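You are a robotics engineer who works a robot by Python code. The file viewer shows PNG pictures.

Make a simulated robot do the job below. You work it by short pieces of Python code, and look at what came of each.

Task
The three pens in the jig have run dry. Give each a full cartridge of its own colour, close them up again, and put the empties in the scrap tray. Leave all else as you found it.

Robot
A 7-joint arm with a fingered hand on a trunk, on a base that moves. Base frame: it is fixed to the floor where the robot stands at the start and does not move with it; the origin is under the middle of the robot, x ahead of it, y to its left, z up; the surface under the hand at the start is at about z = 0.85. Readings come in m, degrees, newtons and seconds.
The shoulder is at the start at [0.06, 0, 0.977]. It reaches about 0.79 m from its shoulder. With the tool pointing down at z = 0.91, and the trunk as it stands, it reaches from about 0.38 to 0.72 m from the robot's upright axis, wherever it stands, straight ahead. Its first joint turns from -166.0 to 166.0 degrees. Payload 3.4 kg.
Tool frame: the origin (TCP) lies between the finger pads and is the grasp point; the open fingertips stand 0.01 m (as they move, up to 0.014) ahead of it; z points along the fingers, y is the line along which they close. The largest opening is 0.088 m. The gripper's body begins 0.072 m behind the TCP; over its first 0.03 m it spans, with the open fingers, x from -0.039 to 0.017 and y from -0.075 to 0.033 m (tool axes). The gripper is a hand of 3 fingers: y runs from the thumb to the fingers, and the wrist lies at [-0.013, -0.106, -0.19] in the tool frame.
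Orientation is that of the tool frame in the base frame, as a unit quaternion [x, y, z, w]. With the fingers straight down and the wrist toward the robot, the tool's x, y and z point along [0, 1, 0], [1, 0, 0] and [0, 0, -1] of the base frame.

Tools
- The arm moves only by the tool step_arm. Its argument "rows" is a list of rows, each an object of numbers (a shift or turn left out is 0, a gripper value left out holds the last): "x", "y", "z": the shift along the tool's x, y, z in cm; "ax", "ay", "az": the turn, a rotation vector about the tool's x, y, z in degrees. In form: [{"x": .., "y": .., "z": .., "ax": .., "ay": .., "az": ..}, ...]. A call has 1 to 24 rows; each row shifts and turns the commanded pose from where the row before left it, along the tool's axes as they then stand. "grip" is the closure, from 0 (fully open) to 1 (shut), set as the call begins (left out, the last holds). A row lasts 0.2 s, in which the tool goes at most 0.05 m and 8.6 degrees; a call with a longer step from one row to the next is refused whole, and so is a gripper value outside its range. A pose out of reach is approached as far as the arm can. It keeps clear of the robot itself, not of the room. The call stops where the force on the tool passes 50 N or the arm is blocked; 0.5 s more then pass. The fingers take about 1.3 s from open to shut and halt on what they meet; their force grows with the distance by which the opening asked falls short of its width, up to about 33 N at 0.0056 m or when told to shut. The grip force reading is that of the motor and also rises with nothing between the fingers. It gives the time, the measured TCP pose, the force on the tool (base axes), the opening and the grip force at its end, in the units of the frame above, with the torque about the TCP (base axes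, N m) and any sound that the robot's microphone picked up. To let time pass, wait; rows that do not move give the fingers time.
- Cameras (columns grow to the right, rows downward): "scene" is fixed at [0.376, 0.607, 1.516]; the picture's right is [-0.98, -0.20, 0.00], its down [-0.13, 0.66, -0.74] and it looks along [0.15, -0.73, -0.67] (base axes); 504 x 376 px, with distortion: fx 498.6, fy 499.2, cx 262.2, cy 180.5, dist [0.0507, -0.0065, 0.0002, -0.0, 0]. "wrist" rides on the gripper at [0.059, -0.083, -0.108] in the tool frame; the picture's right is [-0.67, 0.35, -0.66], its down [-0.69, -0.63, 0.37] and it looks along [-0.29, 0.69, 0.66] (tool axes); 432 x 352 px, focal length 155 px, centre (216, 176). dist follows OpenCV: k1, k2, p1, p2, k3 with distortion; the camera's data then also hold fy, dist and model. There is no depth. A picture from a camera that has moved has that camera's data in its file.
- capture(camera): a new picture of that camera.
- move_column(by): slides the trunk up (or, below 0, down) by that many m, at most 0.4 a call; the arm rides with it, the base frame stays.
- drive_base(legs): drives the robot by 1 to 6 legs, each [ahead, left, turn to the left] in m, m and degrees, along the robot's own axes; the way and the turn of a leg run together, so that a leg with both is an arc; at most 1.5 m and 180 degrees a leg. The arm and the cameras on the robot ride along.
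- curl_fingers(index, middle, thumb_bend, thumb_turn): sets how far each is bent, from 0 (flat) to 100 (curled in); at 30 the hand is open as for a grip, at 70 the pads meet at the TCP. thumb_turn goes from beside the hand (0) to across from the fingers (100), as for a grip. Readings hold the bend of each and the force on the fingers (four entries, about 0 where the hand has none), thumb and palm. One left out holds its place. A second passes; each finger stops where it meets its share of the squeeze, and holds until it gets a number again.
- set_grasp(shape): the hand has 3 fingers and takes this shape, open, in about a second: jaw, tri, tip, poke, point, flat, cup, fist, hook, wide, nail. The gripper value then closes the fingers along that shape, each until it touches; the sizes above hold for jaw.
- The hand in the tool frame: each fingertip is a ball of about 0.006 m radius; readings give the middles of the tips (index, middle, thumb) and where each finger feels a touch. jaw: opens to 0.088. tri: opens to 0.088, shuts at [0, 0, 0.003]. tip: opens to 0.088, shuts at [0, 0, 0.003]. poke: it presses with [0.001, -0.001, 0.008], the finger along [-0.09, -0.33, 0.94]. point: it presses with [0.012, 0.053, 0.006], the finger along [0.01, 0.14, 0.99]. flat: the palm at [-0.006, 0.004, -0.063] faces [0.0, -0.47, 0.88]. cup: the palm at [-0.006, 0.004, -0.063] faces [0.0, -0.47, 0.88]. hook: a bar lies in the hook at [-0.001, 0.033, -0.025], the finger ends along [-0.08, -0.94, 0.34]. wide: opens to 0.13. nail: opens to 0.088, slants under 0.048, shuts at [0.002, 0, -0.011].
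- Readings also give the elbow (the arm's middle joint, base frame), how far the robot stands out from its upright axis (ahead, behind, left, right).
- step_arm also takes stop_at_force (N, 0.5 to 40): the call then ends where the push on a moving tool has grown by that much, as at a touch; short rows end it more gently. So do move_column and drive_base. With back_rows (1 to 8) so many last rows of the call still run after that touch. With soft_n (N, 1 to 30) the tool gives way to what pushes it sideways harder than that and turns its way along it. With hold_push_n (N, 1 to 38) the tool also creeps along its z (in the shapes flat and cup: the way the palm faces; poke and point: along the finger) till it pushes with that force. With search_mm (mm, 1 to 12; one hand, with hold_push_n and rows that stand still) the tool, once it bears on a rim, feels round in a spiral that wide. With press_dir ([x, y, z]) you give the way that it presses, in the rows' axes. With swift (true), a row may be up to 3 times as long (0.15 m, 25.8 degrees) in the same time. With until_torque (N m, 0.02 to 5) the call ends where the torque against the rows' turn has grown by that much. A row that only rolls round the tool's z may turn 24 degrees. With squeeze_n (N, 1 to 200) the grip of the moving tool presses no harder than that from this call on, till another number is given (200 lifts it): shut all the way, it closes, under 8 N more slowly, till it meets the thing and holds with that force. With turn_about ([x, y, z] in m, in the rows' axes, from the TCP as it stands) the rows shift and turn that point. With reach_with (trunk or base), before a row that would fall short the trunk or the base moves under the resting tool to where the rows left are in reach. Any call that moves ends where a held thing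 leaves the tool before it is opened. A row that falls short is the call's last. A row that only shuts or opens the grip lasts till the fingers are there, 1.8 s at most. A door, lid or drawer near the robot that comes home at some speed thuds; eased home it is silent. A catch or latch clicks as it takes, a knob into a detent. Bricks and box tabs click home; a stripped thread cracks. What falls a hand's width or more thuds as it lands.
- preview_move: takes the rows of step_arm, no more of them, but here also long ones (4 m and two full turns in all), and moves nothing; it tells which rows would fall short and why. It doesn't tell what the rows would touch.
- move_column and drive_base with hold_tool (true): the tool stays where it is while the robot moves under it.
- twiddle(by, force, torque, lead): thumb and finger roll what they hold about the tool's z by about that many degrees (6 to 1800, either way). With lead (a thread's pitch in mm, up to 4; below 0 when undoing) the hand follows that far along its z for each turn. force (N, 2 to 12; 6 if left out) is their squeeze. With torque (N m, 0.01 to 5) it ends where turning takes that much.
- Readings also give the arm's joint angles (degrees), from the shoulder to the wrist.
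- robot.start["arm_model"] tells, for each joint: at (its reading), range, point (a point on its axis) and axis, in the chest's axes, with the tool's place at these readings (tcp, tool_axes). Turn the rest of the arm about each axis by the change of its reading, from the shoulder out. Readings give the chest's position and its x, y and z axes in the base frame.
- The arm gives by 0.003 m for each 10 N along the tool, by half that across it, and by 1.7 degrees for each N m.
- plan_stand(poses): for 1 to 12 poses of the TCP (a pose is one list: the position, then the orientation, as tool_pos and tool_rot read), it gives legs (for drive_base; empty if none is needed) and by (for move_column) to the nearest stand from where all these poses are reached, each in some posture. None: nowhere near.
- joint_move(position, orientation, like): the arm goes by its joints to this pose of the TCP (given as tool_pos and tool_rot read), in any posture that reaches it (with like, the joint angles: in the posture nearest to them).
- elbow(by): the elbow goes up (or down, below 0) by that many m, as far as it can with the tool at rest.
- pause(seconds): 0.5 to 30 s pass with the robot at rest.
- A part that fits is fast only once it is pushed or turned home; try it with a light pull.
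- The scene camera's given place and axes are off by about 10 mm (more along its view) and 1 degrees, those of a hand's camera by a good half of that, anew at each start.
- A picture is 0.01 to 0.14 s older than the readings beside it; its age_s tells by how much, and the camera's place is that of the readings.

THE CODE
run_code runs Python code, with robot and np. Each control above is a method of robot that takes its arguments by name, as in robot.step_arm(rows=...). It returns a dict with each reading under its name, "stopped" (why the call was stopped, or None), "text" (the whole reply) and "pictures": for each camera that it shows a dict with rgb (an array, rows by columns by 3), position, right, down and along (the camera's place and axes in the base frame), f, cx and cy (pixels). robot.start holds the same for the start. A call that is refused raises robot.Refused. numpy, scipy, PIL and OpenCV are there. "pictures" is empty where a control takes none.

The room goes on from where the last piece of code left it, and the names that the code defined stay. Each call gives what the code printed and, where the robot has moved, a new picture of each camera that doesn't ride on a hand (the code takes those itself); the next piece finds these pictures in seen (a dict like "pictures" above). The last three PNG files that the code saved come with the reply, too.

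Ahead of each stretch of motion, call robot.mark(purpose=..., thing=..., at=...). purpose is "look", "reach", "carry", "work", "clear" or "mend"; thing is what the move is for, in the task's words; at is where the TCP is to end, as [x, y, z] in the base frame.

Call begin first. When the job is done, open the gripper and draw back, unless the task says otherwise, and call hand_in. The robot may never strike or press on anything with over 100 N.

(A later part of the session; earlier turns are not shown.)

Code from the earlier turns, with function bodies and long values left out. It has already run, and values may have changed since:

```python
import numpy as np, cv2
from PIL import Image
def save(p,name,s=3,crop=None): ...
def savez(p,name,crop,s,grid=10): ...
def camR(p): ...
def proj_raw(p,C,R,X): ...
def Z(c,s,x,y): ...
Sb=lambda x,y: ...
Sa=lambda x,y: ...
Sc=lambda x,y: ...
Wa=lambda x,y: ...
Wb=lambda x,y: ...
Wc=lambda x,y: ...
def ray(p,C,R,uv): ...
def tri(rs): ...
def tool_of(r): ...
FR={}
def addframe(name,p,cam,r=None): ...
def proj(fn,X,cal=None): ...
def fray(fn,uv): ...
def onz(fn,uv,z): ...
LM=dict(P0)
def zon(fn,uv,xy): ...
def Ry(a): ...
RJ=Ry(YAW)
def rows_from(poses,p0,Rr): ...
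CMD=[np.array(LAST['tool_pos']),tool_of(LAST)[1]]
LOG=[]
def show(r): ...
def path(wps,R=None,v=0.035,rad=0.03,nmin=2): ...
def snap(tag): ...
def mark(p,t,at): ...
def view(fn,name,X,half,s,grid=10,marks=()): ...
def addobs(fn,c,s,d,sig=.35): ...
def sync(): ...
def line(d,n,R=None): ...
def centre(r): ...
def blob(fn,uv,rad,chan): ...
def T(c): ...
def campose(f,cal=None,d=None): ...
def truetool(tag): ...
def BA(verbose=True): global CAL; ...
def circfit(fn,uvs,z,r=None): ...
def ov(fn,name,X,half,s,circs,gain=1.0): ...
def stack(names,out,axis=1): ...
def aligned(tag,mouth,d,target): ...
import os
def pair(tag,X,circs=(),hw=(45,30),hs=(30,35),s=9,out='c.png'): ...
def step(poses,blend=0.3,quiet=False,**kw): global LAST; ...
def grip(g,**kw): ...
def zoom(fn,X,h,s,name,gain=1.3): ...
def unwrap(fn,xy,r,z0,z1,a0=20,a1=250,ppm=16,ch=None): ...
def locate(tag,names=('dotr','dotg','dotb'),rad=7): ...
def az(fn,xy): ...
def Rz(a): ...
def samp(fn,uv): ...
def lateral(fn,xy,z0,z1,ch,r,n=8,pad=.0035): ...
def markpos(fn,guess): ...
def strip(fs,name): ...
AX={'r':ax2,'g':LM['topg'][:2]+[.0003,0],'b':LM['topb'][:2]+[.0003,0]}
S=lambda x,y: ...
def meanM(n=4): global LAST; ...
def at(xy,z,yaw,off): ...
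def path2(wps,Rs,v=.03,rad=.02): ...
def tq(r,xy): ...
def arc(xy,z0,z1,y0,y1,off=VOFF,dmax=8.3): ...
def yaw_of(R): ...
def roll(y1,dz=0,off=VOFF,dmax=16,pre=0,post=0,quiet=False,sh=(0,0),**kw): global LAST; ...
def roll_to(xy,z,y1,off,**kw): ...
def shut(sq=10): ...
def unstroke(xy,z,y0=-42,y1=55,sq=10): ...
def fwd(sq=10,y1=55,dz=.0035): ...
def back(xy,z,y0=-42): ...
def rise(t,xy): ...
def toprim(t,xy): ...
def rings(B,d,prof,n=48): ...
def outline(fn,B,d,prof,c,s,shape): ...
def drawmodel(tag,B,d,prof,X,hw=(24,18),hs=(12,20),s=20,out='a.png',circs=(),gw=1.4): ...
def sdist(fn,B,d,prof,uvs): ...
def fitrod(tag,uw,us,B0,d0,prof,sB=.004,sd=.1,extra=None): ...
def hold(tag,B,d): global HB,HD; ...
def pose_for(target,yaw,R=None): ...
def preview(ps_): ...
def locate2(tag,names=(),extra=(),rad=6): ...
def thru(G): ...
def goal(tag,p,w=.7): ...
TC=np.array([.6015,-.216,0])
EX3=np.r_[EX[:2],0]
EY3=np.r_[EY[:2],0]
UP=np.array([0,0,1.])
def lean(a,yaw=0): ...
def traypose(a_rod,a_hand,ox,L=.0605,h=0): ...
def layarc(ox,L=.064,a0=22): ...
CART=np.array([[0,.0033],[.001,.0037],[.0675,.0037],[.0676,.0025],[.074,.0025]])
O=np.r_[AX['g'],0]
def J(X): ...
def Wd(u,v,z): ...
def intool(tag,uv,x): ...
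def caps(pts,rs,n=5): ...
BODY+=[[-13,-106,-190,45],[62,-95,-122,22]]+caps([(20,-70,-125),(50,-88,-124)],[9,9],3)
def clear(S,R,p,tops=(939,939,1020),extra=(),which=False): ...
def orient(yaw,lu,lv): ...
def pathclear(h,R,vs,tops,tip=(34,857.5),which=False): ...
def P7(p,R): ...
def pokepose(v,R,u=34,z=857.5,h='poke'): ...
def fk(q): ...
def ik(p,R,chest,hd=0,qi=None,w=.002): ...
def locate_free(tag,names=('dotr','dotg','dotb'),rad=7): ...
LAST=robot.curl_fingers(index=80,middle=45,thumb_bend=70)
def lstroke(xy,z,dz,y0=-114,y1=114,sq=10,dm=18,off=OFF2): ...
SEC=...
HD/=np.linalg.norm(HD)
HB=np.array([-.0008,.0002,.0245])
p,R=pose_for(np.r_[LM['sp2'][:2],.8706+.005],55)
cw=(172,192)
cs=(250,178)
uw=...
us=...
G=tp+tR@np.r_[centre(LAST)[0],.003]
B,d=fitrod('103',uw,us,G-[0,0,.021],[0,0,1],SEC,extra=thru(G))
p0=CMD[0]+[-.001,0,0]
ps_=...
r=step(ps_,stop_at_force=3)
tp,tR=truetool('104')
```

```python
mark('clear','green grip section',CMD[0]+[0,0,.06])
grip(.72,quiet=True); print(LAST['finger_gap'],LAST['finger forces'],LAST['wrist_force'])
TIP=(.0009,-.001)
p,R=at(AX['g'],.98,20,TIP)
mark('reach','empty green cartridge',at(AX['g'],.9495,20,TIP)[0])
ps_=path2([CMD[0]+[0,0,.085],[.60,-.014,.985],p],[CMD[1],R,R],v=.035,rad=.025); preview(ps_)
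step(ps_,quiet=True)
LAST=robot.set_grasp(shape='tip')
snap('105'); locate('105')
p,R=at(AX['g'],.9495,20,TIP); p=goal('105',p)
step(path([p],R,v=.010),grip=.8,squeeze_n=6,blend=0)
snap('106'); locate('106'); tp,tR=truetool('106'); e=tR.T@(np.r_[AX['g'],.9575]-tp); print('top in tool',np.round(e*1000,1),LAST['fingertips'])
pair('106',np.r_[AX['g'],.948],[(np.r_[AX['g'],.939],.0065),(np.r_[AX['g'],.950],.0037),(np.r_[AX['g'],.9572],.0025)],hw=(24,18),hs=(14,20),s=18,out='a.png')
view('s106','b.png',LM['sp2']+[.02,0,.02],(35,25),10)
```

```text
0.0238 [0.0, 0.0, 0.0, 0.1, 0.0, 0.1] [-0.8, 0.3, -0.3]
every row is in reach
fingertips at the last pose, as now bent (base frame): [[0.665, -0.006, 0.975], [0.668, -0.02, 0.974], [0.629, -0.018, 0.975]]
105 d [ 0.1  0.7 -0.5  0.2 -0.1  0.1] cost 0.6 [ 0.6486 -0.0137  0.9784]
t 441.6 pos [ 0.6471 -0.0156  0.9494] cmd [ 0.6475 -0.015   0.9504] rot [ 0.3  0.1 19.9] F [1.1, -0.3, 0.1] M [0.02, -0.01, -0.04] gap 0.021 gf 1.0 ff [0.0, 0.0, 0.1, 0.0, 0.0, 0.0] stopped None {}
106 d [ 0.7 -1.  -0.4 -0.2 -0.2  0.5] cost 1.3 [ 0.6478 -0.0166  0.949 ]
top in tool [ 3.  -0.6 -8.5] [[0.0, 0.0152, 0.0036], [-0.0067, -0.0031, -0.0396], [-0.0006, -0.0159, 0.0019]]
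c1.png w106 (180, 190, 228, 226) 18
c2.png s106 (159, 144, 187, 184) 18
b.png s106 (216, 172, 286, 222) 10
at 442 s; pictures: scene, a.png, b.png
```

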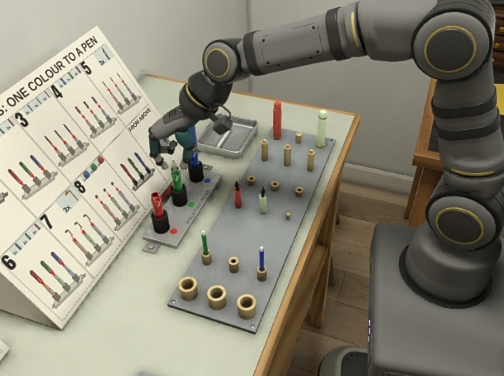

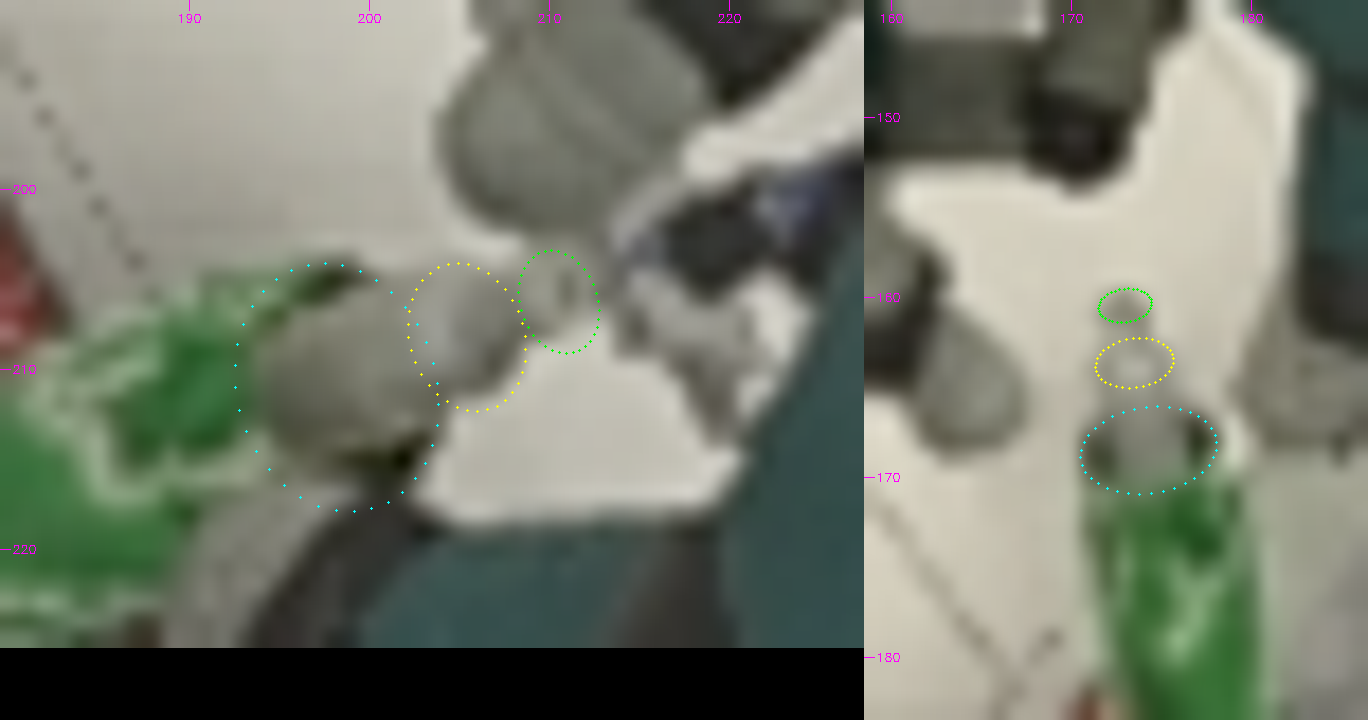

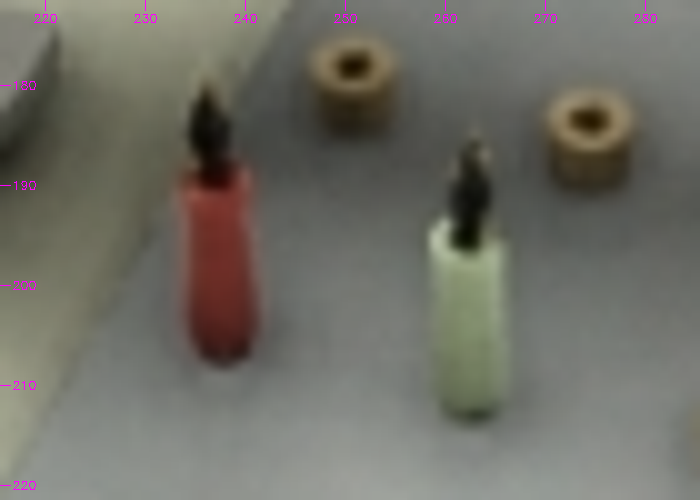

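```python
def intool_pt(tag,X):
    tp,tR=truetool(tag); e=tR.T@(np.array(X)-tp); print('in tool',np.round(e*1000,1)); return e
step([(CMD[0]+CMD[1]@np.array([.002,.0002,-.0003]),CMD[1])],grip=.86,blend=0)
snap('107'); locate('107'); e=intool_pt('107',np.r_[AX['g'],.9575]); print(LAST['fingertips'])
pair('107',np.r_[AX['g'],.948],[(np.r_[AX['g'],.939],.0065),(np.r_[AX['g'],.950],.0037),(np.r_[AX['g'],.9572],.0025)],hw=(24,18),hs=(14,20),s=18,out='a.png')
```

```text
t 442.5 pos [ 0.6473 -0.0142  0.9505] cmd [ 0.6473 -0.013   0.9507] rot [ 0.3  0.1 19.9] F [0.1, -1.0, -0.1] M [0.0, -0.03, 0.0] gap 0.0153 gf 0.0 ff [0.0, 0.1, 0.1, 0.0, 0.0, 0.0] stopped None {}
107 d [ 0.1  0.3 -0.5  0.1 -0.1  0.1] cost 0.5 [ 0.6474 -0.0139  0.95  ]
in tool [ 0.3 -0.6 -7.5]
[[-0.0002, 0.0121, 0.0034], [-0.0067, -0.0031, -0.0396], [-0.0006, -0.0133, 0.0021]]
c1.png w107 (181, 191, 229, 227) 18
c2.png s107 (159, 144, 187, 184) 18
at 442 s; pictures: scene, a.png
```

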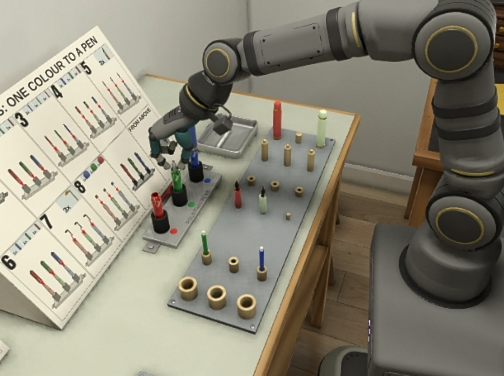

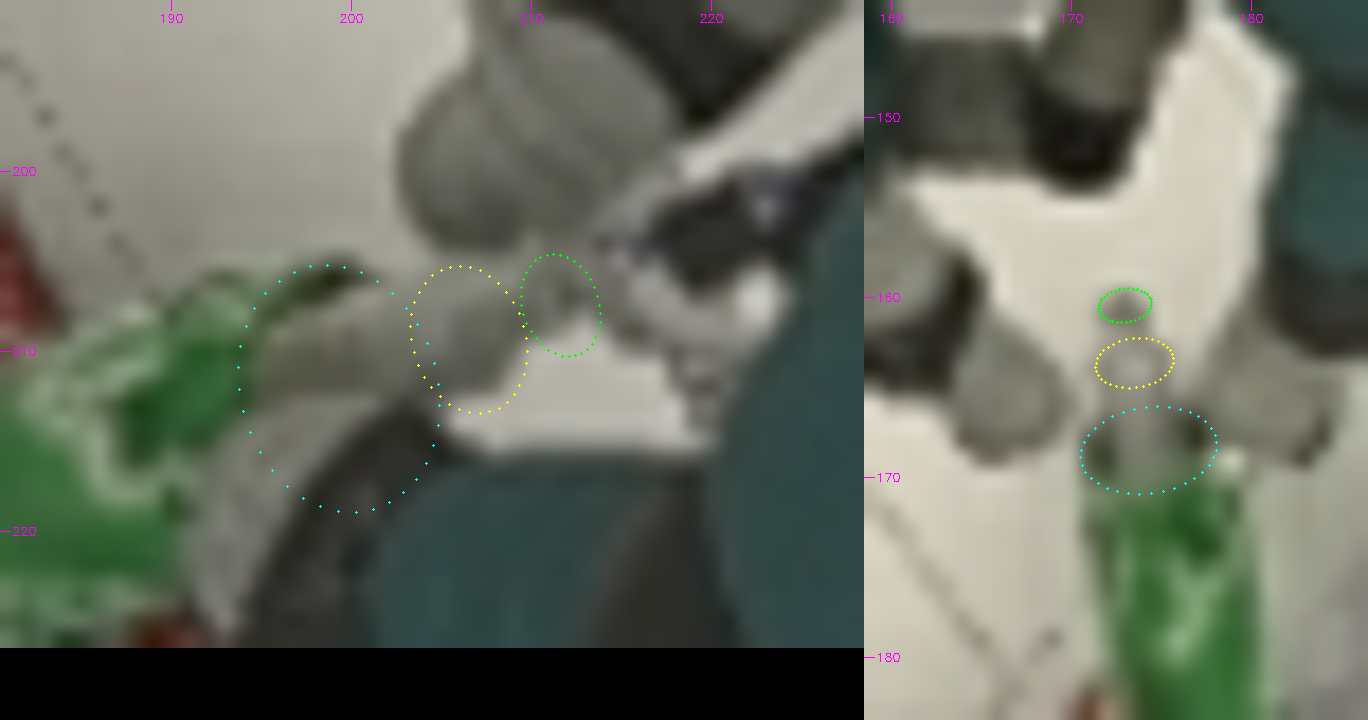

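```python
def offs(r):
    t=r.get('touch'); f=r['fingertips']
    if not t or not t[0] or not t[2]: return None
    return np.round([(t[0][0]-f[0][0])*1000,(t[2][0]-f[2][0])*1000],1),np.round([t[0][0]*1000,t[2][0]*1000],1),r['finger_gap'],r['finger forces'][0],r['finger forces'][4]
r=grip(1.0,squeeze_n=6); print(offs(r))
if r['finger forces'][4]<3: r=grip(1.0); print(offs(r))
mark('carry','empty green cartridge',traypose(72,28,-.004)[0])
p0=CMD[0].copy(); r=step([(p0+[0,0,z],CMD[1]) for z in (.003,.008,.013,.018,.023,.028)],stop_at_force=5); print(offs(r),r['fingertips'])
snap('108'); locate('108')
pair('108',np.r_[AX['g'],.96],[(np.r_[AX['g'],.939],.0065)],hw=(24,18),hs=(14,20),s=18,out='a.png')
```

```text
t 443.5 pos [ 0.6474 -0.0139  0.9507] cmd [ 0.6473 -0.013   0.9507] rot [ 0.3  0.1 20.1] F [0.5, 0.5, 1.3] M [0.02, 0.0, 0.0] gap 0.0002 gf 4.8 ff [5.5, 0.0, 0.0, 0.1, 4.8, 0.0] stopped None {}
(array([-0.9, -1.7]), array([ 0.2, -0.9]), 0.0002, 5.5, 4.8)
t 445.2 pos [ 0.6472 -0.0143  0.9783] cmd [ 0.6473 -0.0134  0.9786] rot [ 0.3  0.1 19.9] F [0.2, -0.7, -0.1] M [0.01, -0.03, -0.04] gap 0.0002 gf 3.1 ff [4.0, 0.0, 0.0, 0.0, 3.8, 0.0] stopped None {}
(array([-2.6, -1.8]), array([-1.5, -2. ]), 0.0002, 4.0, 3.8) [[0.0011, 0.006, 0.0034], [-0.0075, -0.0023, -0.0446], [-0.0002, -0.0087, 0.0017]]
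108 d [-0.3 -0.2 -1.4 -0.1  0.   0.3] cost 1.4 [ 0.6469 -0.0145  0.9769]
c1.png w108 (171, 196, 219, 232) 18
c2.png s108 (158, 139, 186, 179) 18
at 445 s; pictures: scene, a.png
```

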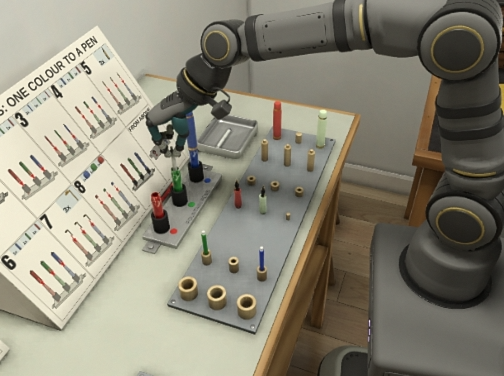

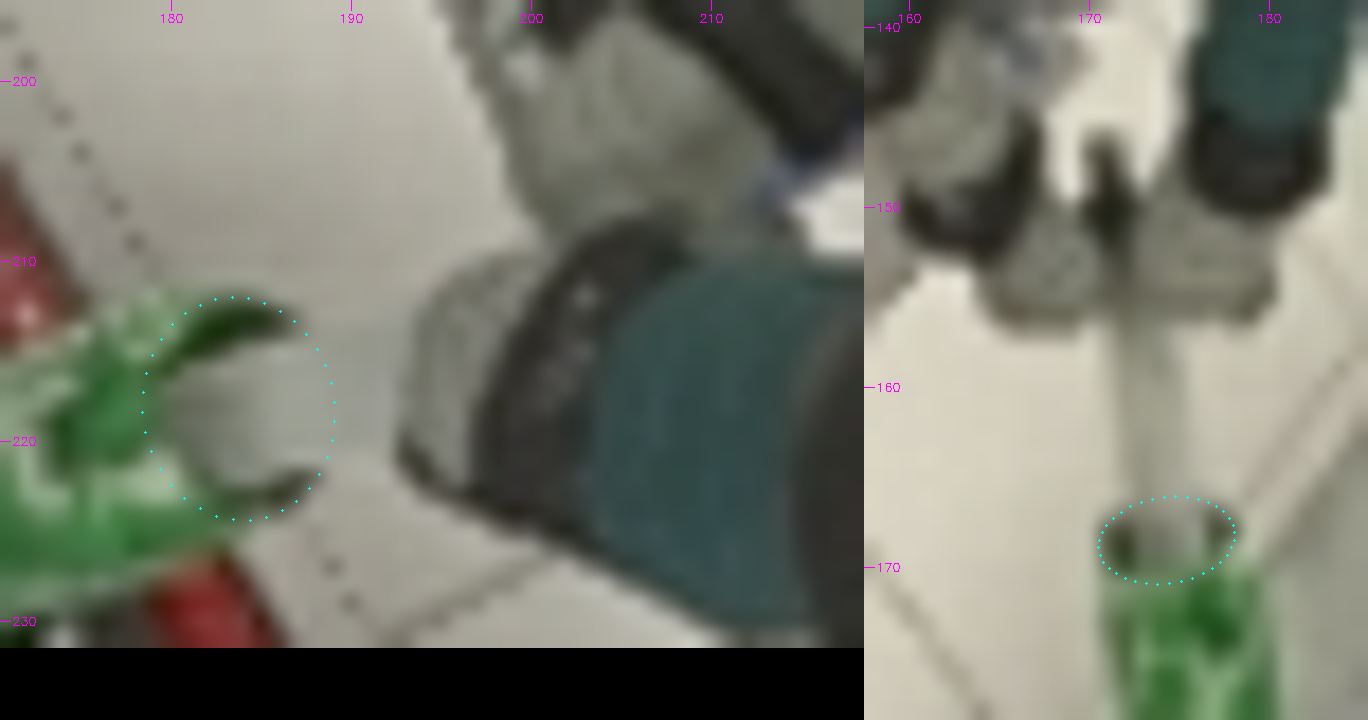

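```python
def ovtool(tag,out,pts=(),rods=(),half=(22,16),s=14,gain=1.4):
    fn='w'+tag; tp,tR=truetool(tag); T=lambda x:tp+tR@(np.array(x,float)/1000)
    X=T([0,0,4]); ov(fn,out,X,half,s,[],gain); uv=proj(fn,X)[0]; c=np.array([int(uv[0]-half[0]),int(uv[1]-half[1])]); a=np.array(Image.open(out)); C=campose(FR[fn])[0]
    for x,rr in pts:
        P=T(x); v=(P-C)/np.linalg.norm(P-C); e1=np.cross(v,[0,0,1.]); e1/=np.linalg.norm(e1); e2=np.cross(v,e1); t=np.linspace(0,6.28,30)
        for m in proj(fn,P+rr/1000*(np.cos(t)[:,None]*e1+np.sin(t)[:,None]*e2)): cv2.circle(a,tuple(((m-c+.5)*s).astype(int).tolist()),1,(255,255,0),-1)
    for i,(x,y) in enumerate(rods):
        m,_=outline(fn,T([x,y,40]),-tR[:,2],[(0,.0037),(.041,.0037),(.0411,.0025),(.048,.0025)],c,s,a.shape)
        for ct in cv2.findContours(m,cv2.RETR_EXTERNAL,cv2.CHAIN_APPROX_NONE)[0]:
            for q in ct[::9,0]: cv2.circle(a,(int(q[0]),int(q[1])),1,[(0,255,255),(255,0,255)][i],-1)
    Image.fromarray(a).save(out)
ovtool('107','t0.png',[((-.2,12.1,3.4),6),((-.6,-13.3,2.1),6)],[(0,-1.2)])
ovtool('80','t1.png',[((1,5,4.3),6),((.5,-9.2,2),6)],[(0,-1.2)])
ovtool('81','t2.png',[((1,5,4.3),6),((.5,-9.2,2),6)],[(0,-1.2)])
stack(['t0.png','t1.png','t2.png'],'a.png')
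ovtool('85','t0.png',[((1.9,5.3,4),6),((0,-8.8,2.6),6)],[(0,-1.2)])
ovtool('108','t1.png',[((1.1,6,3.4),6),((-.2,-8.7,1.7),6)],[(0,-1.2)])
ovtool('86','t2.png',[((1.7,.8,2.7),6),((-1.1,-5,.4),6)],[(0,-1.2)])
stack(['t0.png','t1.png','t2.png'],'b.png')
for i in range(3): os.remove('t%d.png'%i)
```

```text
t0.png w107 (182, 193, 226, 225) 14
t1.png w80 (180, 194, 224, 226) 14
t2.png w81 (181, 196, 225, 228) 14
t0.png w85 (180, 196, 224, 228) 14
t1.png w108 (181, 195, 225, 227) 14
t2.png w86 (182, 194, 226, 226) 14
at 445 s; pictures: a.png, b.png
```

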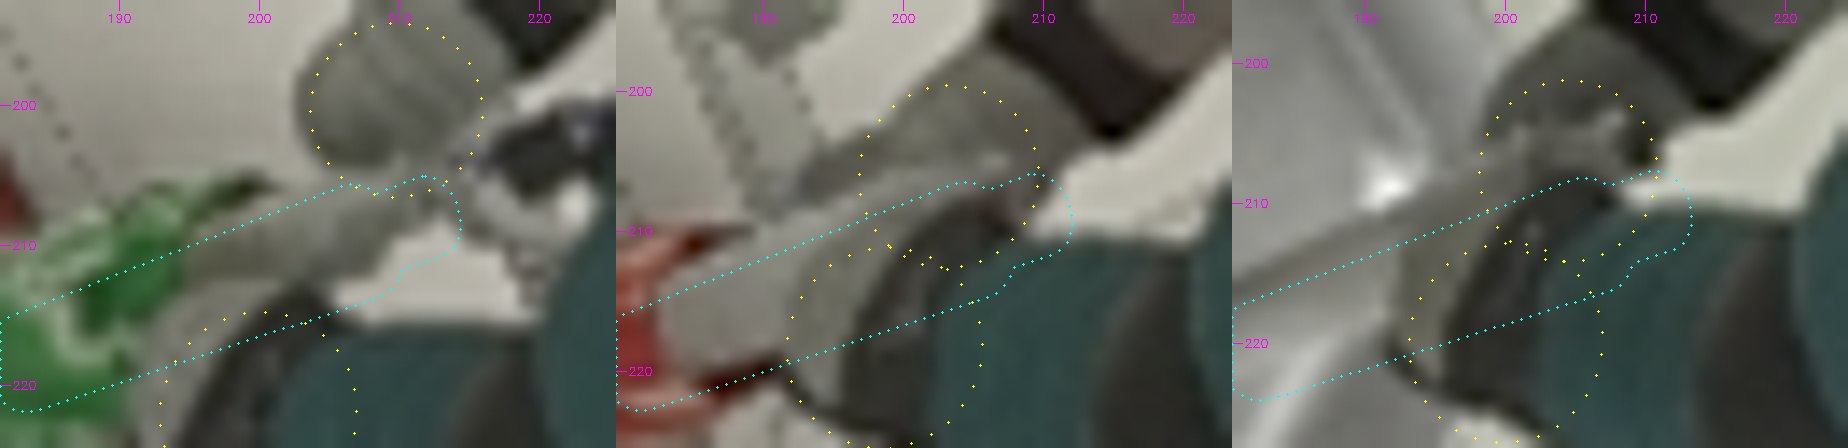

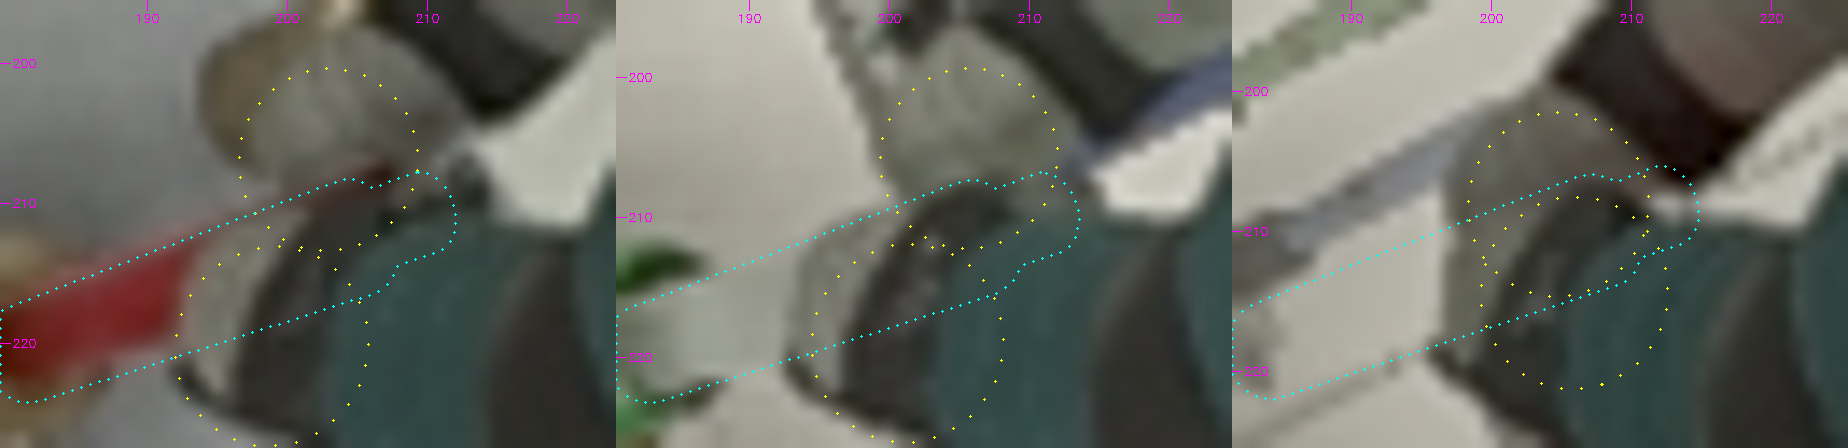

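```python
mark('mend','empty green cartridge (grip anew)',np.r_[AX['g'],.95])
p0=CMD[0].copy(); r=step([(p0-[0,0,z],CMD[1]) for z in (.004,.009,.014,.019,.024,.0275)],stop_at_force=4); print(offs(r))
step([(CMD[0]+CMD[1]@np.array([-.003,0,0]),CMD[1])]*2,grip=.82,squeeze_n=12,blend=0)
def curl(**kw):
    global LAST
    LAST=robot.curl_fingers(**kw); LOG.append(LAST); print('t',LAST['clock'],'bend',LAST['bend'],'ff',LAST['finger forces'],'F',LAST['wrist_force'],'tips',np.round(np.array(LAST['fingertips'])*1000,1).tolist(),'touch',[None if t is None else np.round(np.array(t)*1000,1).tolist() for t in LAST.get('touch',[])],LAST['stopped'],LAST.get('heard','')); return LAST
curl(middle=73)
snap('109'); locate('109'); e=intool_pt('109',np.r_[AX['g'],.9575])
pair('109',np.r_[AX['g'],.948],[(np.r_[AX['g'],.939],.0065),(np.r_[AX['g'],.950],.0037),(np.r_[AX['g'],.9572],.0025)],hw=(24,18),hs=(14,20),s=18,out='a.png')
```

```text
t 446.9 pos [ 0.6473 -0.0125  0.9498] cmd [ 0.6473 -0.0131  0.9507] rot [ 0.3  0.1 20.1] F [-0.2, 0.5, 0.8] M [0.0, 0.01, -0.01] gap 0.0002 gf 3.0 ff [3.3, 0.0, 0.0, 0.0, 3.1, 0.1] stopped None {}
(array([-2.4, -1.9]), array([-1.3, -0.9]), 0.0002, 3.3, 3.1)
t 448.1 pos [ 0.6486 -0.0166  0.9494] cmd [ 0.6478 -0.0161  0.9507] rot [ 0.3  0.1 19.9] F [-0.7, -0.4, -0.9] M [-0.02, 0.01, 0.02] gap 0.0231 gf 0.1 ff [0.0, 0.0, 0.0, 0.0, 0.1, 0.0] stopped None {}
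t 449.7 bend [62.0, 87.0, 61.0, 100.0] ff [0.0, 0.0, 0.0, 0.0, 0.1, 0.1] F [0.5, -0.4, -0.5] tips [[0.2, 14.1, 4.5], [-8.5, -4.7, -29.3], [0.4, -15.1, 2.1]] touch [] None 
109 d [-0.3 -0.9  0.  -0.3  0.1  0.8] cost 1.1 [ 0.6483 -0.0172  0.9495]
in tool [ 3.7 -1.  -8. ]
c1.png w109 (178, 191, 226, 227) 18
c2.png s109 (159, 144, 187, 184) 18
at 450 s; pictures: scene, a.png
```

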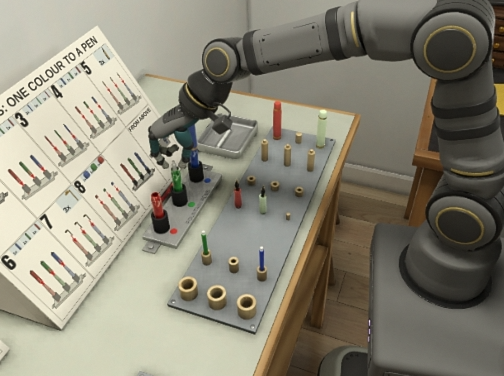

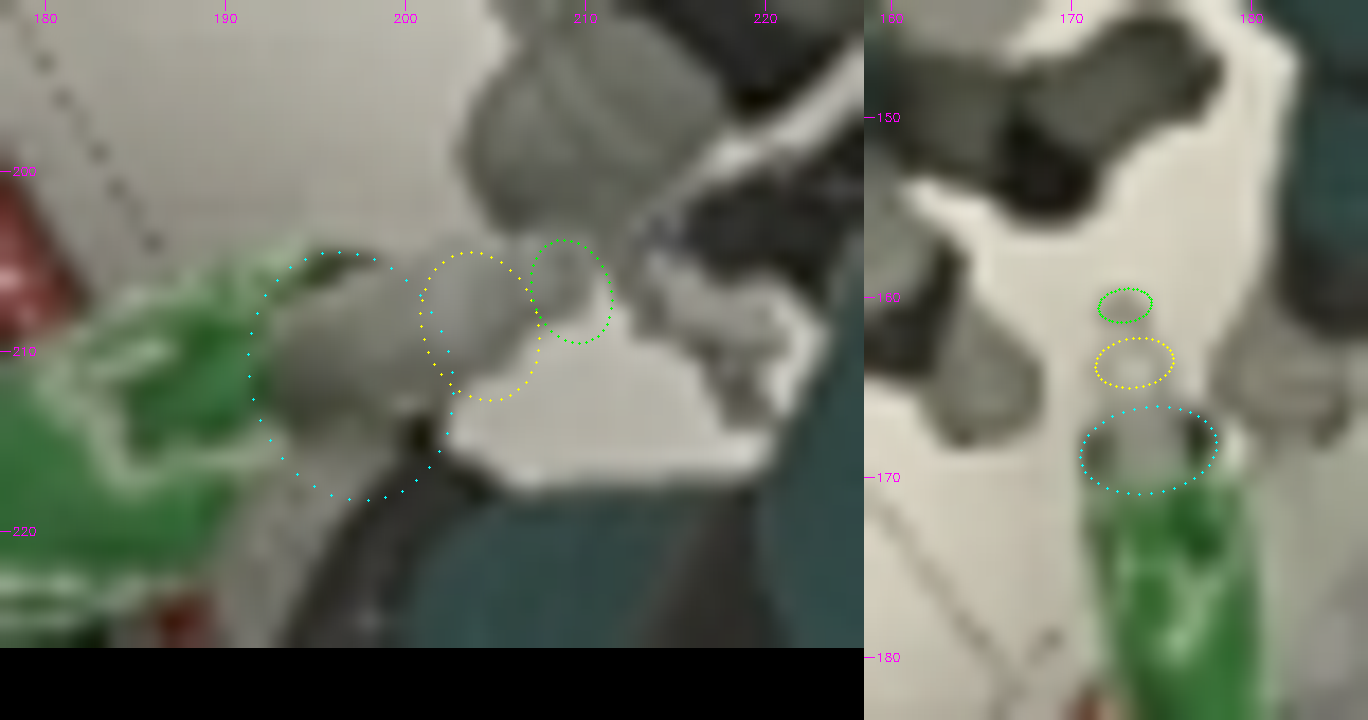

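```python
def rd(r):
    print('t',r['clock'],'bend',r['bend'],'ff',r['finger forces'],'F',r['wrist_force'],'tips',np.round(np.array(r['fingertips'])*1000,1).tolist(),'touch',[None if t is None else np.round(np.array(t)*1000,1).tolist() for t in r.get('touch',[])],r['stopped'],r.get('heard',''))
LAST=robot.pause(seconds=.5); rd(LAST)
```

```text
t 450.2 bend [62.0, 85.0, 61.0, 100.0] ff [0.1, 0.1, 0.1, 0.0, 0.1, 0.0] F [-1.1, 0.2, 0.5] tips [[0.2, 14.1, 4.5], [-7.5, -5.2, -25.2], [0.4, -15.1, 2.1]] touch [] None
at 450 s; pictures: scene
```

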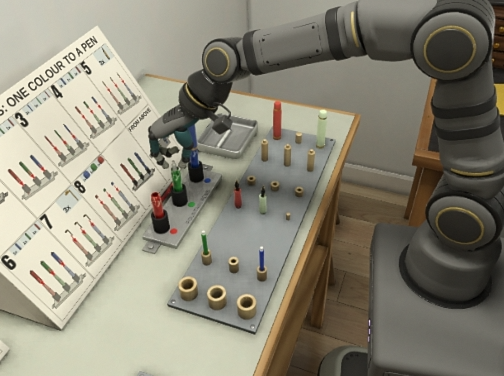

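```python
LAST=robot.pause(seconds=2.5); rd(LAST)
```

```text
t 452.7 bend [63.0, 76.0, 62.0, 100.0] ff [0.0, 0.0, 0.1, 0.0, 0.1, 0.1] F [0.3, -0.7, -0.2] tips [[0.0, 12.6, 2.7], [-8.4, -3.4, -6.8], [0.1, -14.2, 3.0]] touch [] None
at 453 s; pictures: scene
```

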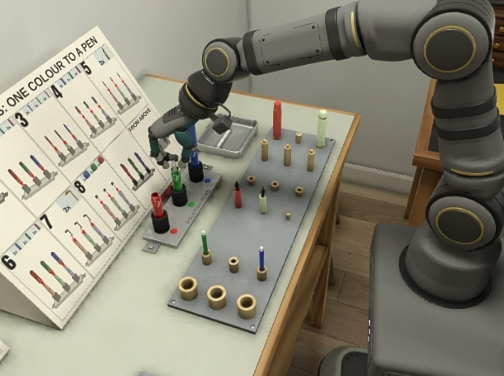

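```python
curl(middle=71)
step([(CMD[0]+CMD[1]@np.array([.0021,0,-.0005]),CMD[1])]*2,blend=0); rd(LAST)
snap('110'); locate('110'); e=intool_pt('110',np.r_[AX['g'],.9575])
ovtool('110','a.png',[],[(2,-1.2)],s=18)
```

```text
t 453.8 bend [61.0, 72.0, 62.0, 100.0] ff [0.0, 0.1, 0.0, 0.0, 0.0, 0.1] F [0.2, 0.0, -0.3] tips [[0.0, 14.2, 3.6], [-8.8, 2.6, 1.0], [0.1, -14.2, 3.0]] touch [] None 
t 454.4 pos [ 0.6476 -0.0153  0.9496] cmd [ 0.6474 -0.014   0.9512] rot [ 0.3  0.1 19.9] F [-0.1, -0.7, -0.7] M [0.0, 0.01, -0.01] gap 0.0138 gf 0.2 ff [0.1, 0.0, 0.1, 0.1, 0.1, 0.0] stopped None {}
t 454.4 bend [61.0, 71.0, 62.0, 100.0] ff [0.1, 0.0, 0.1, 0.1, 0.1, 0.0] F [-0.1, -0.7, -0.7] tips [[0.0, 14.2, 3.6], [-9.3, 2.7, 2.3], [0.1, -14.2, 3.0]] touch [] None 
110 d [ 0.3 -0.7 -0.8 -0.3 -0.1  0.6] cost 1.2 [ 0.6479 -0.016   0.9488]
in tool [ 2.5 -0.8 -8.7]
a.png w110 (181, 195, 225, 227) 18
at 454 s; pictures: scene, a.png
```

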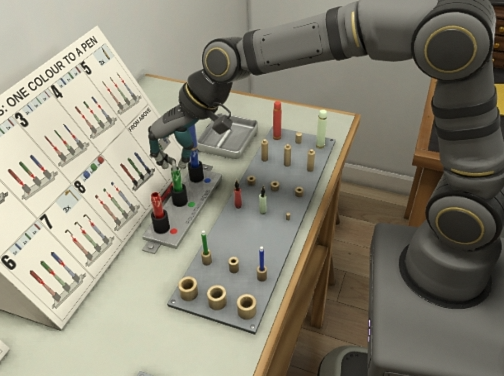

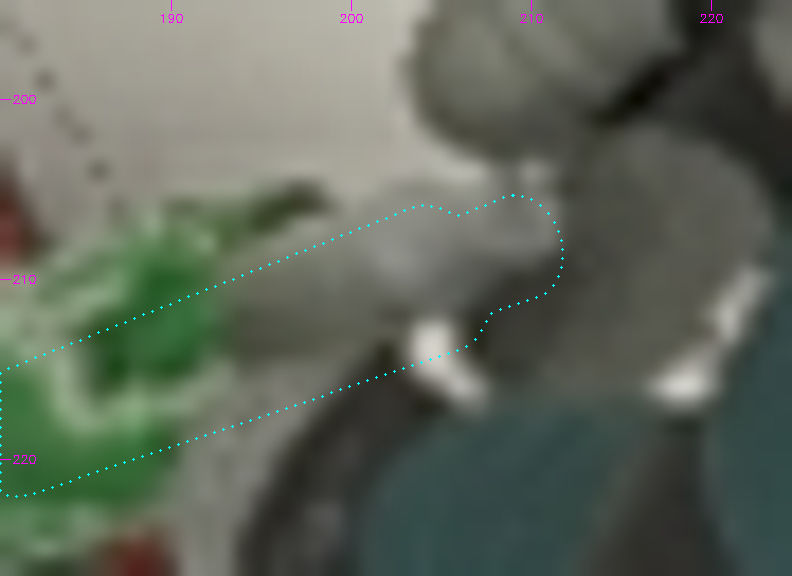

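```python
step([(CMD[0]+CMD[1]@np.array([.0016,0,-.0005]),CMD[1])],blend=0,quiet=True); rd(LAST); print(LAST['tool_pos'])
curl(index=72,thumb_bend=70)
if LAST['finger forces'][4]<3: LAST=robot.pause(seconds=1); rd(LAST)
snap('111'); ovtool('111','a.png',[],[(2,-1.2)],s=18)
```

```text
t 455.2 bend [61.0, 71.0, 62.0, 100.0] ff [0.1, 0.0, 0.1, 0.0, 0.1, 0.0] F [0.0, -0.8, -0.3] tips [[0.0, 14.2, 3.6], [-9.3, 2.7, 2.3], [0.1, -14.2, 3.0]] touch [] None 
[0.6466, -0.0141, 0.9513]
t 456.5 bend [71.0, 71.0, 70.0, 100.0] ff [5.2, 0.3, 0.1, 0.0, 6.3, 0.1] F [0.3, 0.2, 0.6] tips [[5.5, 5.0, 1.8], [-9.2, 4.5, 2.2], [-2.3, -7.7, 2.2]] touch [[2.2, 1.8, 1.4], [-4.3, 2.0, 2.4], [-1.6, -3.4, 3.9]] None 
a.png w111 (182, 194, 226, 226) 18
at 457 s; pictures: scene, a.png
```

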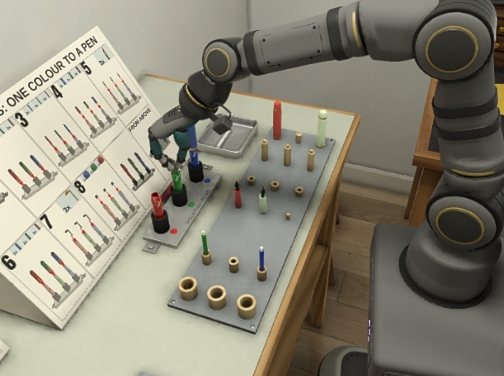

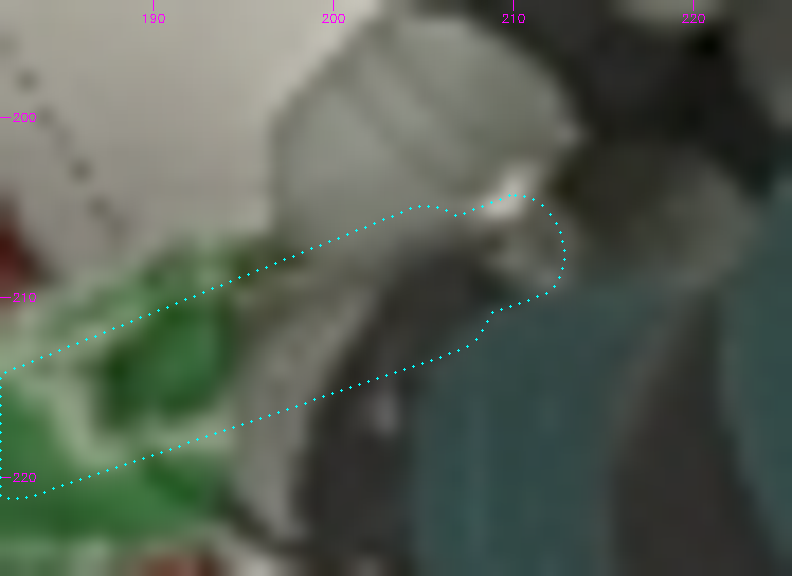

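```python
mark('carry','empty green cartridge',traypose(72,28,-.004)[0])
p0=CMD[0].copy(); r=step([(p0+[0,0,z],CMD[1]) for z in (.003,.008,.013,.018,.023,.028,.033,.038,.042)],stop_at_force=5); rd(r)
snap('112'); locate('112')
pair('112',np.r_[AX['g'],.965],[(np.r_[AX['g'],.939],.0065)],hw=(26,18),hs=(14,20),s=18,out='a.png')
```

```text
t 459.0 pos [ 0.647  -0.0132  0.9932] cmd [ 0.6471 -0.0127  0.9936] rot [ 0.3  0.1 20.1] F [-0.6, -0.8, -1.5] M [0.0, 0.0, -0.02] gap 0.0 gf 3.8 ff [2.0, 3.3, 0.1, 0.1, 2.9, 0.0] stopped None {}
t 459.0 bend [71.0, 71.0, 69.0, 100.0] ff [2.0, 3.3, 0.1, 0.1, 2.9, 0.0] F [-0.6, -0.8, -1.5] tips [[4.3, 5.1, 1.6], [-9.6, 2.8, 1.6], [1.6, -5.9, 1.2]] touch [[0.0, 2.7, 2.1], [-5.5, 2.8, 2.8], [-1.4, -1.7, 2.6]] None 
112 d [-0.2  0.9 -0.5  0.2  0.1  0.4] cost 1.0 [ 0.6468 -0.0123  0.9927]
c1.png w112 (163, 198, 215, 234) 18
c2.png s112 (158, 136, 186, 176) 18
at 459 s; pictures: scene, a.png
```

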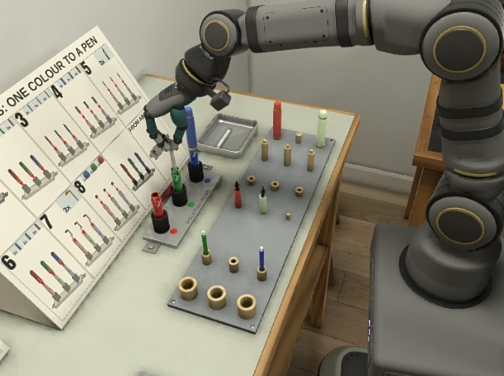

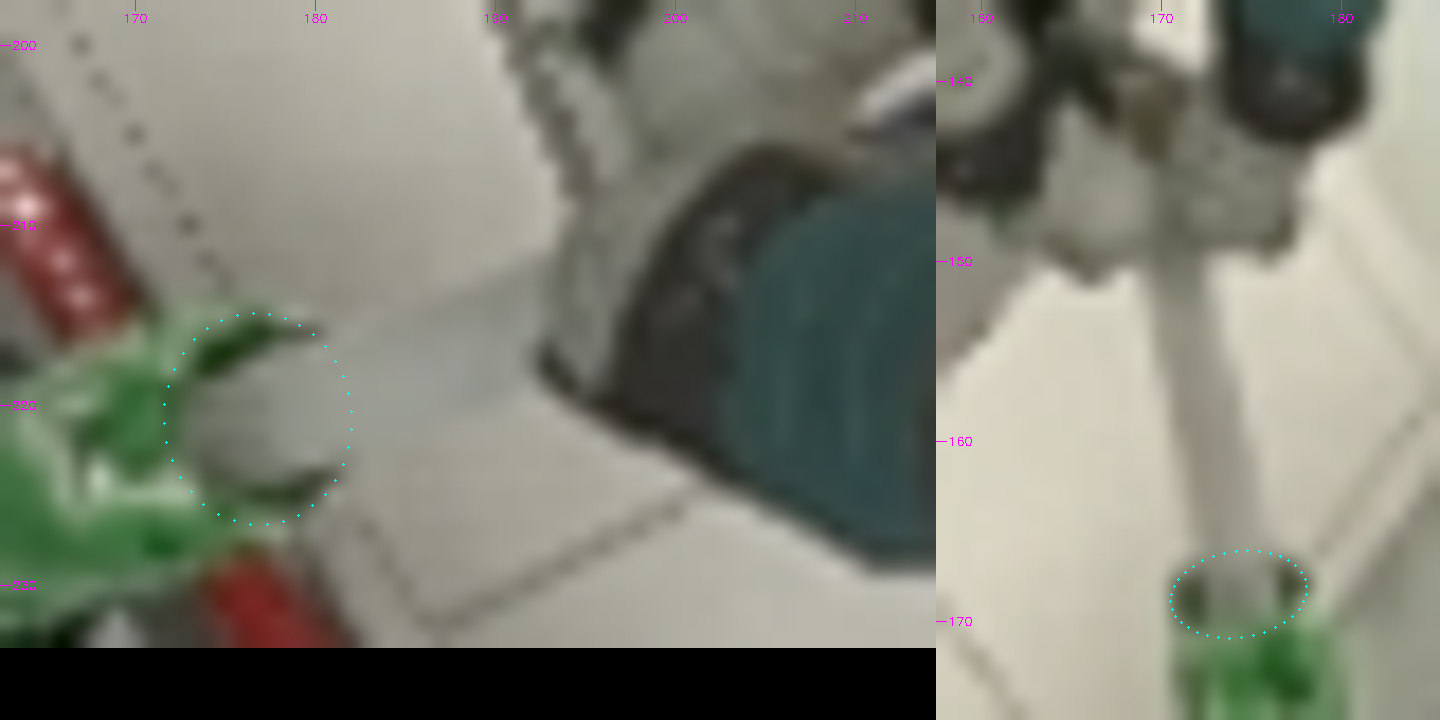

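```python
def tray_slant(ox,a=45,foot=(0,0,.0645),h=.003):
    R=lean(a); return TC+ox*EX3-.033*EY3+UP*(.852+.0027+h)-R@np.array(foot),R
pt,Rt=tray_slant(-.009,foot=(-.001,-.001,.0645))
p0=CMD[0].copy()
ps_=path2([p0+[0,0,.032],[.585,-.03,1.028],[.572,-.13,1.01],pt+[-.005,0,.05],pt],[CMD[1],Rz(12)@RJ,lean(15),lean(38),Rt],v=.035,rad=[.012,.03,.04,.02])
print(len(ps_)); preview(ps_)
HOPEN=np.array(BODY+caps([(10,26,-67),(7,29,-24),(5,18,-6),(5,6,2)],[10,8,7,6])+caps([(-10,26,-67),(-9,29,-24),(-9,18,-6),(-9,4,2)],[10,8,7,6])+caps([(0,-21,-71),(0,-25,-52),(0,-28,-33),(0,-19,-7),(0,-7,2)],[12,13,9,8,6]))
def Jp(X): X=np.array(X)-O; return np.array([X@EX3,X@EY3,X[2]])*1000
def cylx(n,xy,r,top): j=Jp(np.r_[xy[:2],0]); return (n,j[0],j[1],r,top)
EXTRA=[cylx('redsec',LM['sp1'],6.5,926),cylx('grnsec',LM['sp2'],6.5,926),cylx('redcap',LM['kp1'],11,948),cylx('grncap',LM['kp3'],11,948),cylx('cg',LM['cg'],4,931),cylx('cb',LM['cb'],4,931)]+[cylx(n,LM[n],6,907) for n in('tp1','tp2','tp3')]+[cylx(n,LM[n],14,882) for n in('ring1','ring2','ring3')]
def check(ps_,S=HOPEN,tops=(939,939,1020),extra=None):
    c=[clear(S,R,Jp(p),tops,EXTRA if extra is None else extra,True) for p,R in ps_]; i=int(np.argmin([x[0] for x in c])); print('least gap',c[i],'row',i)
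check(ps_); print(np.round([p for p,_ in ps_],3))
```

```text
14
every row is in reach
fingertips at the last pose, as now bent (base frame): [[0.601, -0.201, 0.898], [0.598, -0.211, 0.908], [0.59, -0.201, 0.899]]
least gap (np.float64(15.7), 'redsec', array([  62.,  -95., -122.])) row 13
[[ 0.647 -0.013  1.003]
 [ 0.646 -0.013  1.019]
 [ 0.629 -0.018  1.026]
 [ 0.605 -0.025  1.027]
 [ 0.585 -0.045  1.025]
 [ 0.579 -0.075  1.02 ]
 [ 0.576 -0.106  1.014]
 [ 0.576 -0.136  1.002]
 [ 0.58  -0.161  0.985]
 [ 0.586 -0.183  0.967]
 [ 0.591 -0.199  0.948]
 [ 0.593 -0.202  0.928]
 [ 0.595 -0.202  0.912]
 [ 0.596 -0.202  0.903]]
at 459 s; pictures: scene
```

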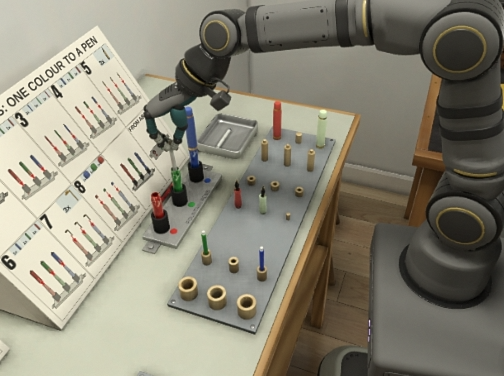

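```python
def ikpath(ps_,every=1):
    q=np.array(LAST['joint angles']); ch=np.array(LAST['chest position'])
    for i,(p,R) in enumerate(ps_):
        q,e=ik(p,R,ch,qi=q,w=.01)
        if i%every==0 or i==len(ps_)-1: print(i,np.round(q).astype(int),round(e,1))
ikpath(ps_)
```

```text
0 [ 14   8   3  95  18  43 -31] 0.0
1 [ 12   8   1  93  18  46 -30] 0.0
2 [ 12   4   0  96  17  46 -28] 0.0
3 [ 13  -2   0 102  15  45 -26] 0.0
4 [ 15  -6   0 106  13  44 -24] 0.0
5 [ 17  -6   0 108   6  42 -20] 0.0
6 [ 18  -6   0 109  -2  39 -15] 0.0
7 [ 19  -4   0 110 -12  35  -8] 0.0
8 [ 19  -1   0 111 -26  31   0] 0.0
9 [ 18   3   0 112 -44  28  13] 0.0
10 [ 17   6  -1 114 -63  27  28] 0.0
11 [ 16   9  -1 115 -76  28  41] 0.0
12 [ 15  12   0 117 -85  29  50] 0.0
13 [ 15  14   0 117 -90  30  54] 0.0
at 459 s; pictures: none, as the robot has not moved
```

```python
mark('carry','empty green cartridge',pt)
r=step(ps_); rd(r)
snap('113'); tp,tR=truetool('113')
drawmodel('113',tp+tR@np.array([-.001,-.001,.0645]),-tR[:,2],CART,tp+tR@np.array([0,0,.03]),hw=(45,35),hs=(35,35),s=9)
```

```text
t 462.4 pos [ 0.5958 -0.202   0.9027] cmd [ 0.5958 -0.2017  0.9026] rot [-44.4   7.5   0.4] F [0.5, 0.1, 0.7] M [0.01, -0.02, -0.02] gap 0.0 gf 3.9 ff [2.2, 3.3, 0.0, 0.0, 2.5, 0.0] stopped None {}
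t 462.4 bend [71.0, 71.0, 69.0, 100.0] ff [2.2, 3.3, 0.0, 0.0, 2.5, 0.0] F [0.5, 0.1, 0.7] tips [[4.3, 5.1, 1.6], [-9.6, 2.8, 1.6], [1.2, -5.9, 1.4]] touch [[0.9, 2.2, 2.2], [-5.3, 1.8, 3.1], [-0.7, -1.2, 2.6]] None 
c1.png w113 (142, 181, 232, 251) 9
c2.png s113 (197, 93, 267, 163) 9
at 462 s; pictures: scene, a.png
```

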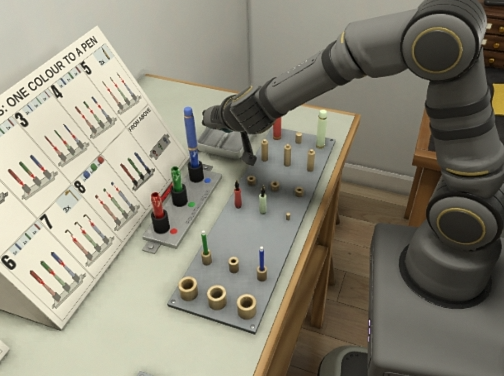

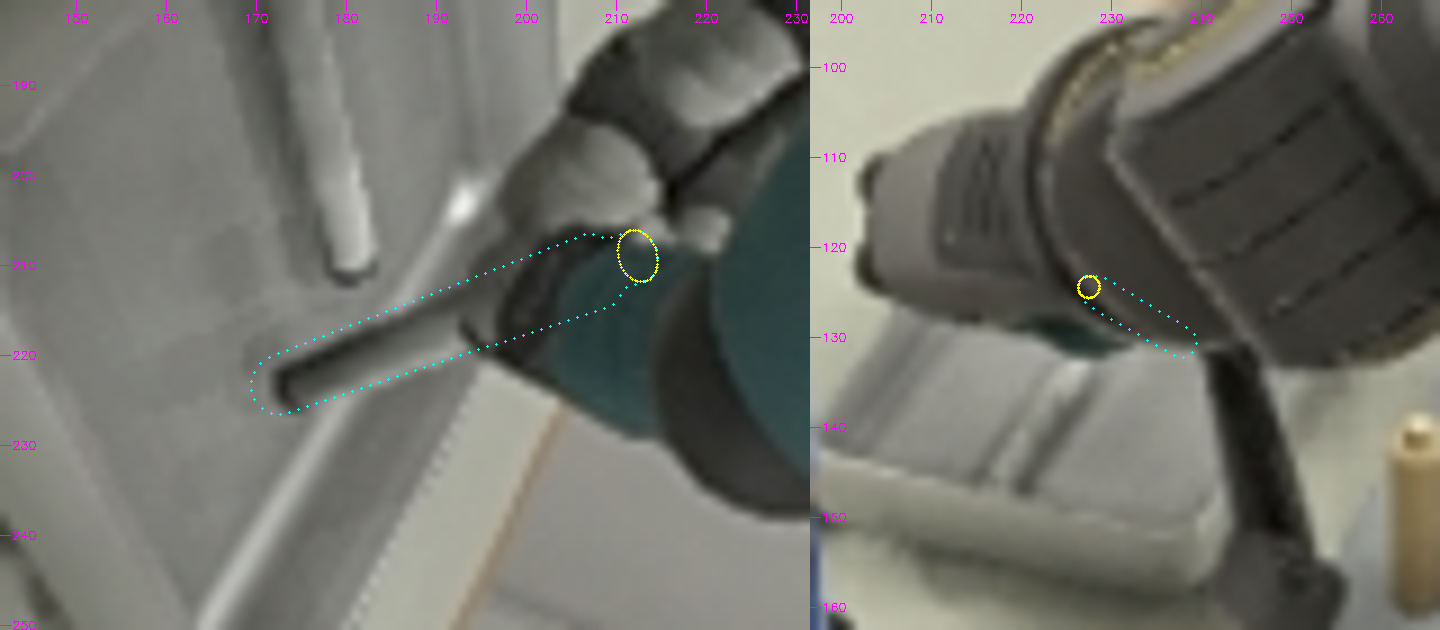

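```python
step(line([0,0,-.004],1),blend=0,quiet=True)
mark('clear','empty green cartridge',CMD[0]+[0,0,.06])
curl(index=58,thumb_bend=58)
Rp=orient(-70,10,0)
ph,_=pokepose(5,Rp,u=45,z=985)
ps_=path2([CMD[0]+[-.012,.005,.06],[.565,-.12,1.01],[.60,-.01,1.02],ph],[lean(35),lean(10,-10),orient(-55,5,0),Rp],v=.04,rad=.03)
print(len(ps_)); preview(ps_); 
HWIDE=np.array(BODY+caps([(10,26,-67),(7,32,-25),(5,28,-6),(5,20,2)],[10,8,7,6])+caps([(-10,26,-67),(-9,32,-25),(-9,28,-6),(-9,20,2)],[10,8,7,6])+caps([(0,-21,-71),(0,-26,-52),(0,-31,-33),(0,-28,-7),(0,-20,2)],[12,13,9,8,6]))
check(ps_,HWIDE); ikpath(ps_,2)
```

```text
t 464.5 bend [58.0, 71.0, 60.0, 100.0] ff [0.1, 0.0, 0.0, 0.0, 0.0, 0.0] F [-1.0, -0.4, -0.7] tips [[4.8, 19.9, 3.1], [-8.6, 4.1, 1.2], [0.1, -21.5, 1.5]] touch [] None 
24
every row is in reach
fingertips at the last pose, as now bent (base frame): [[0.699, -0.034, 0.982], [0.682, -0.021, 0.986], [0.686, 0.005, 0.986]]
least gap (np.float64(11.3), 'pen2', array([  6.,  29., -11.])) row 13
0 [ 17  13   2 117 -89  30  53] 0.0
2 [ 17  10   0 116 -78  27  44] 0.0
4 [ 18   5   0 115 -61  26  28] 0.0
6 [ 18   1   0 113 -41  29  14] 0.0
8 [ 18  -4   0 112 -25  33   8] 0.0
10 [ 16  -7   1 111 -19  39  14] 0.0
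12 [  7  -3   2 106 -32  52  45] 0.0
14 [ -2   4   1  96 -35  66  66] 0.0
16 [ -7  15   0  83 -35  78  78] 0.0
18 [ -7  26   0  70 -34  84  79] 0.0
20 [ -6  36   0  56 -34  90  80] 0.0
22 [ -6  45   0  43 -34  96  79] 0.0
23 [ -6  48   0  38 -35  98  78] 0.0
at 464 s; pictures: scene
```

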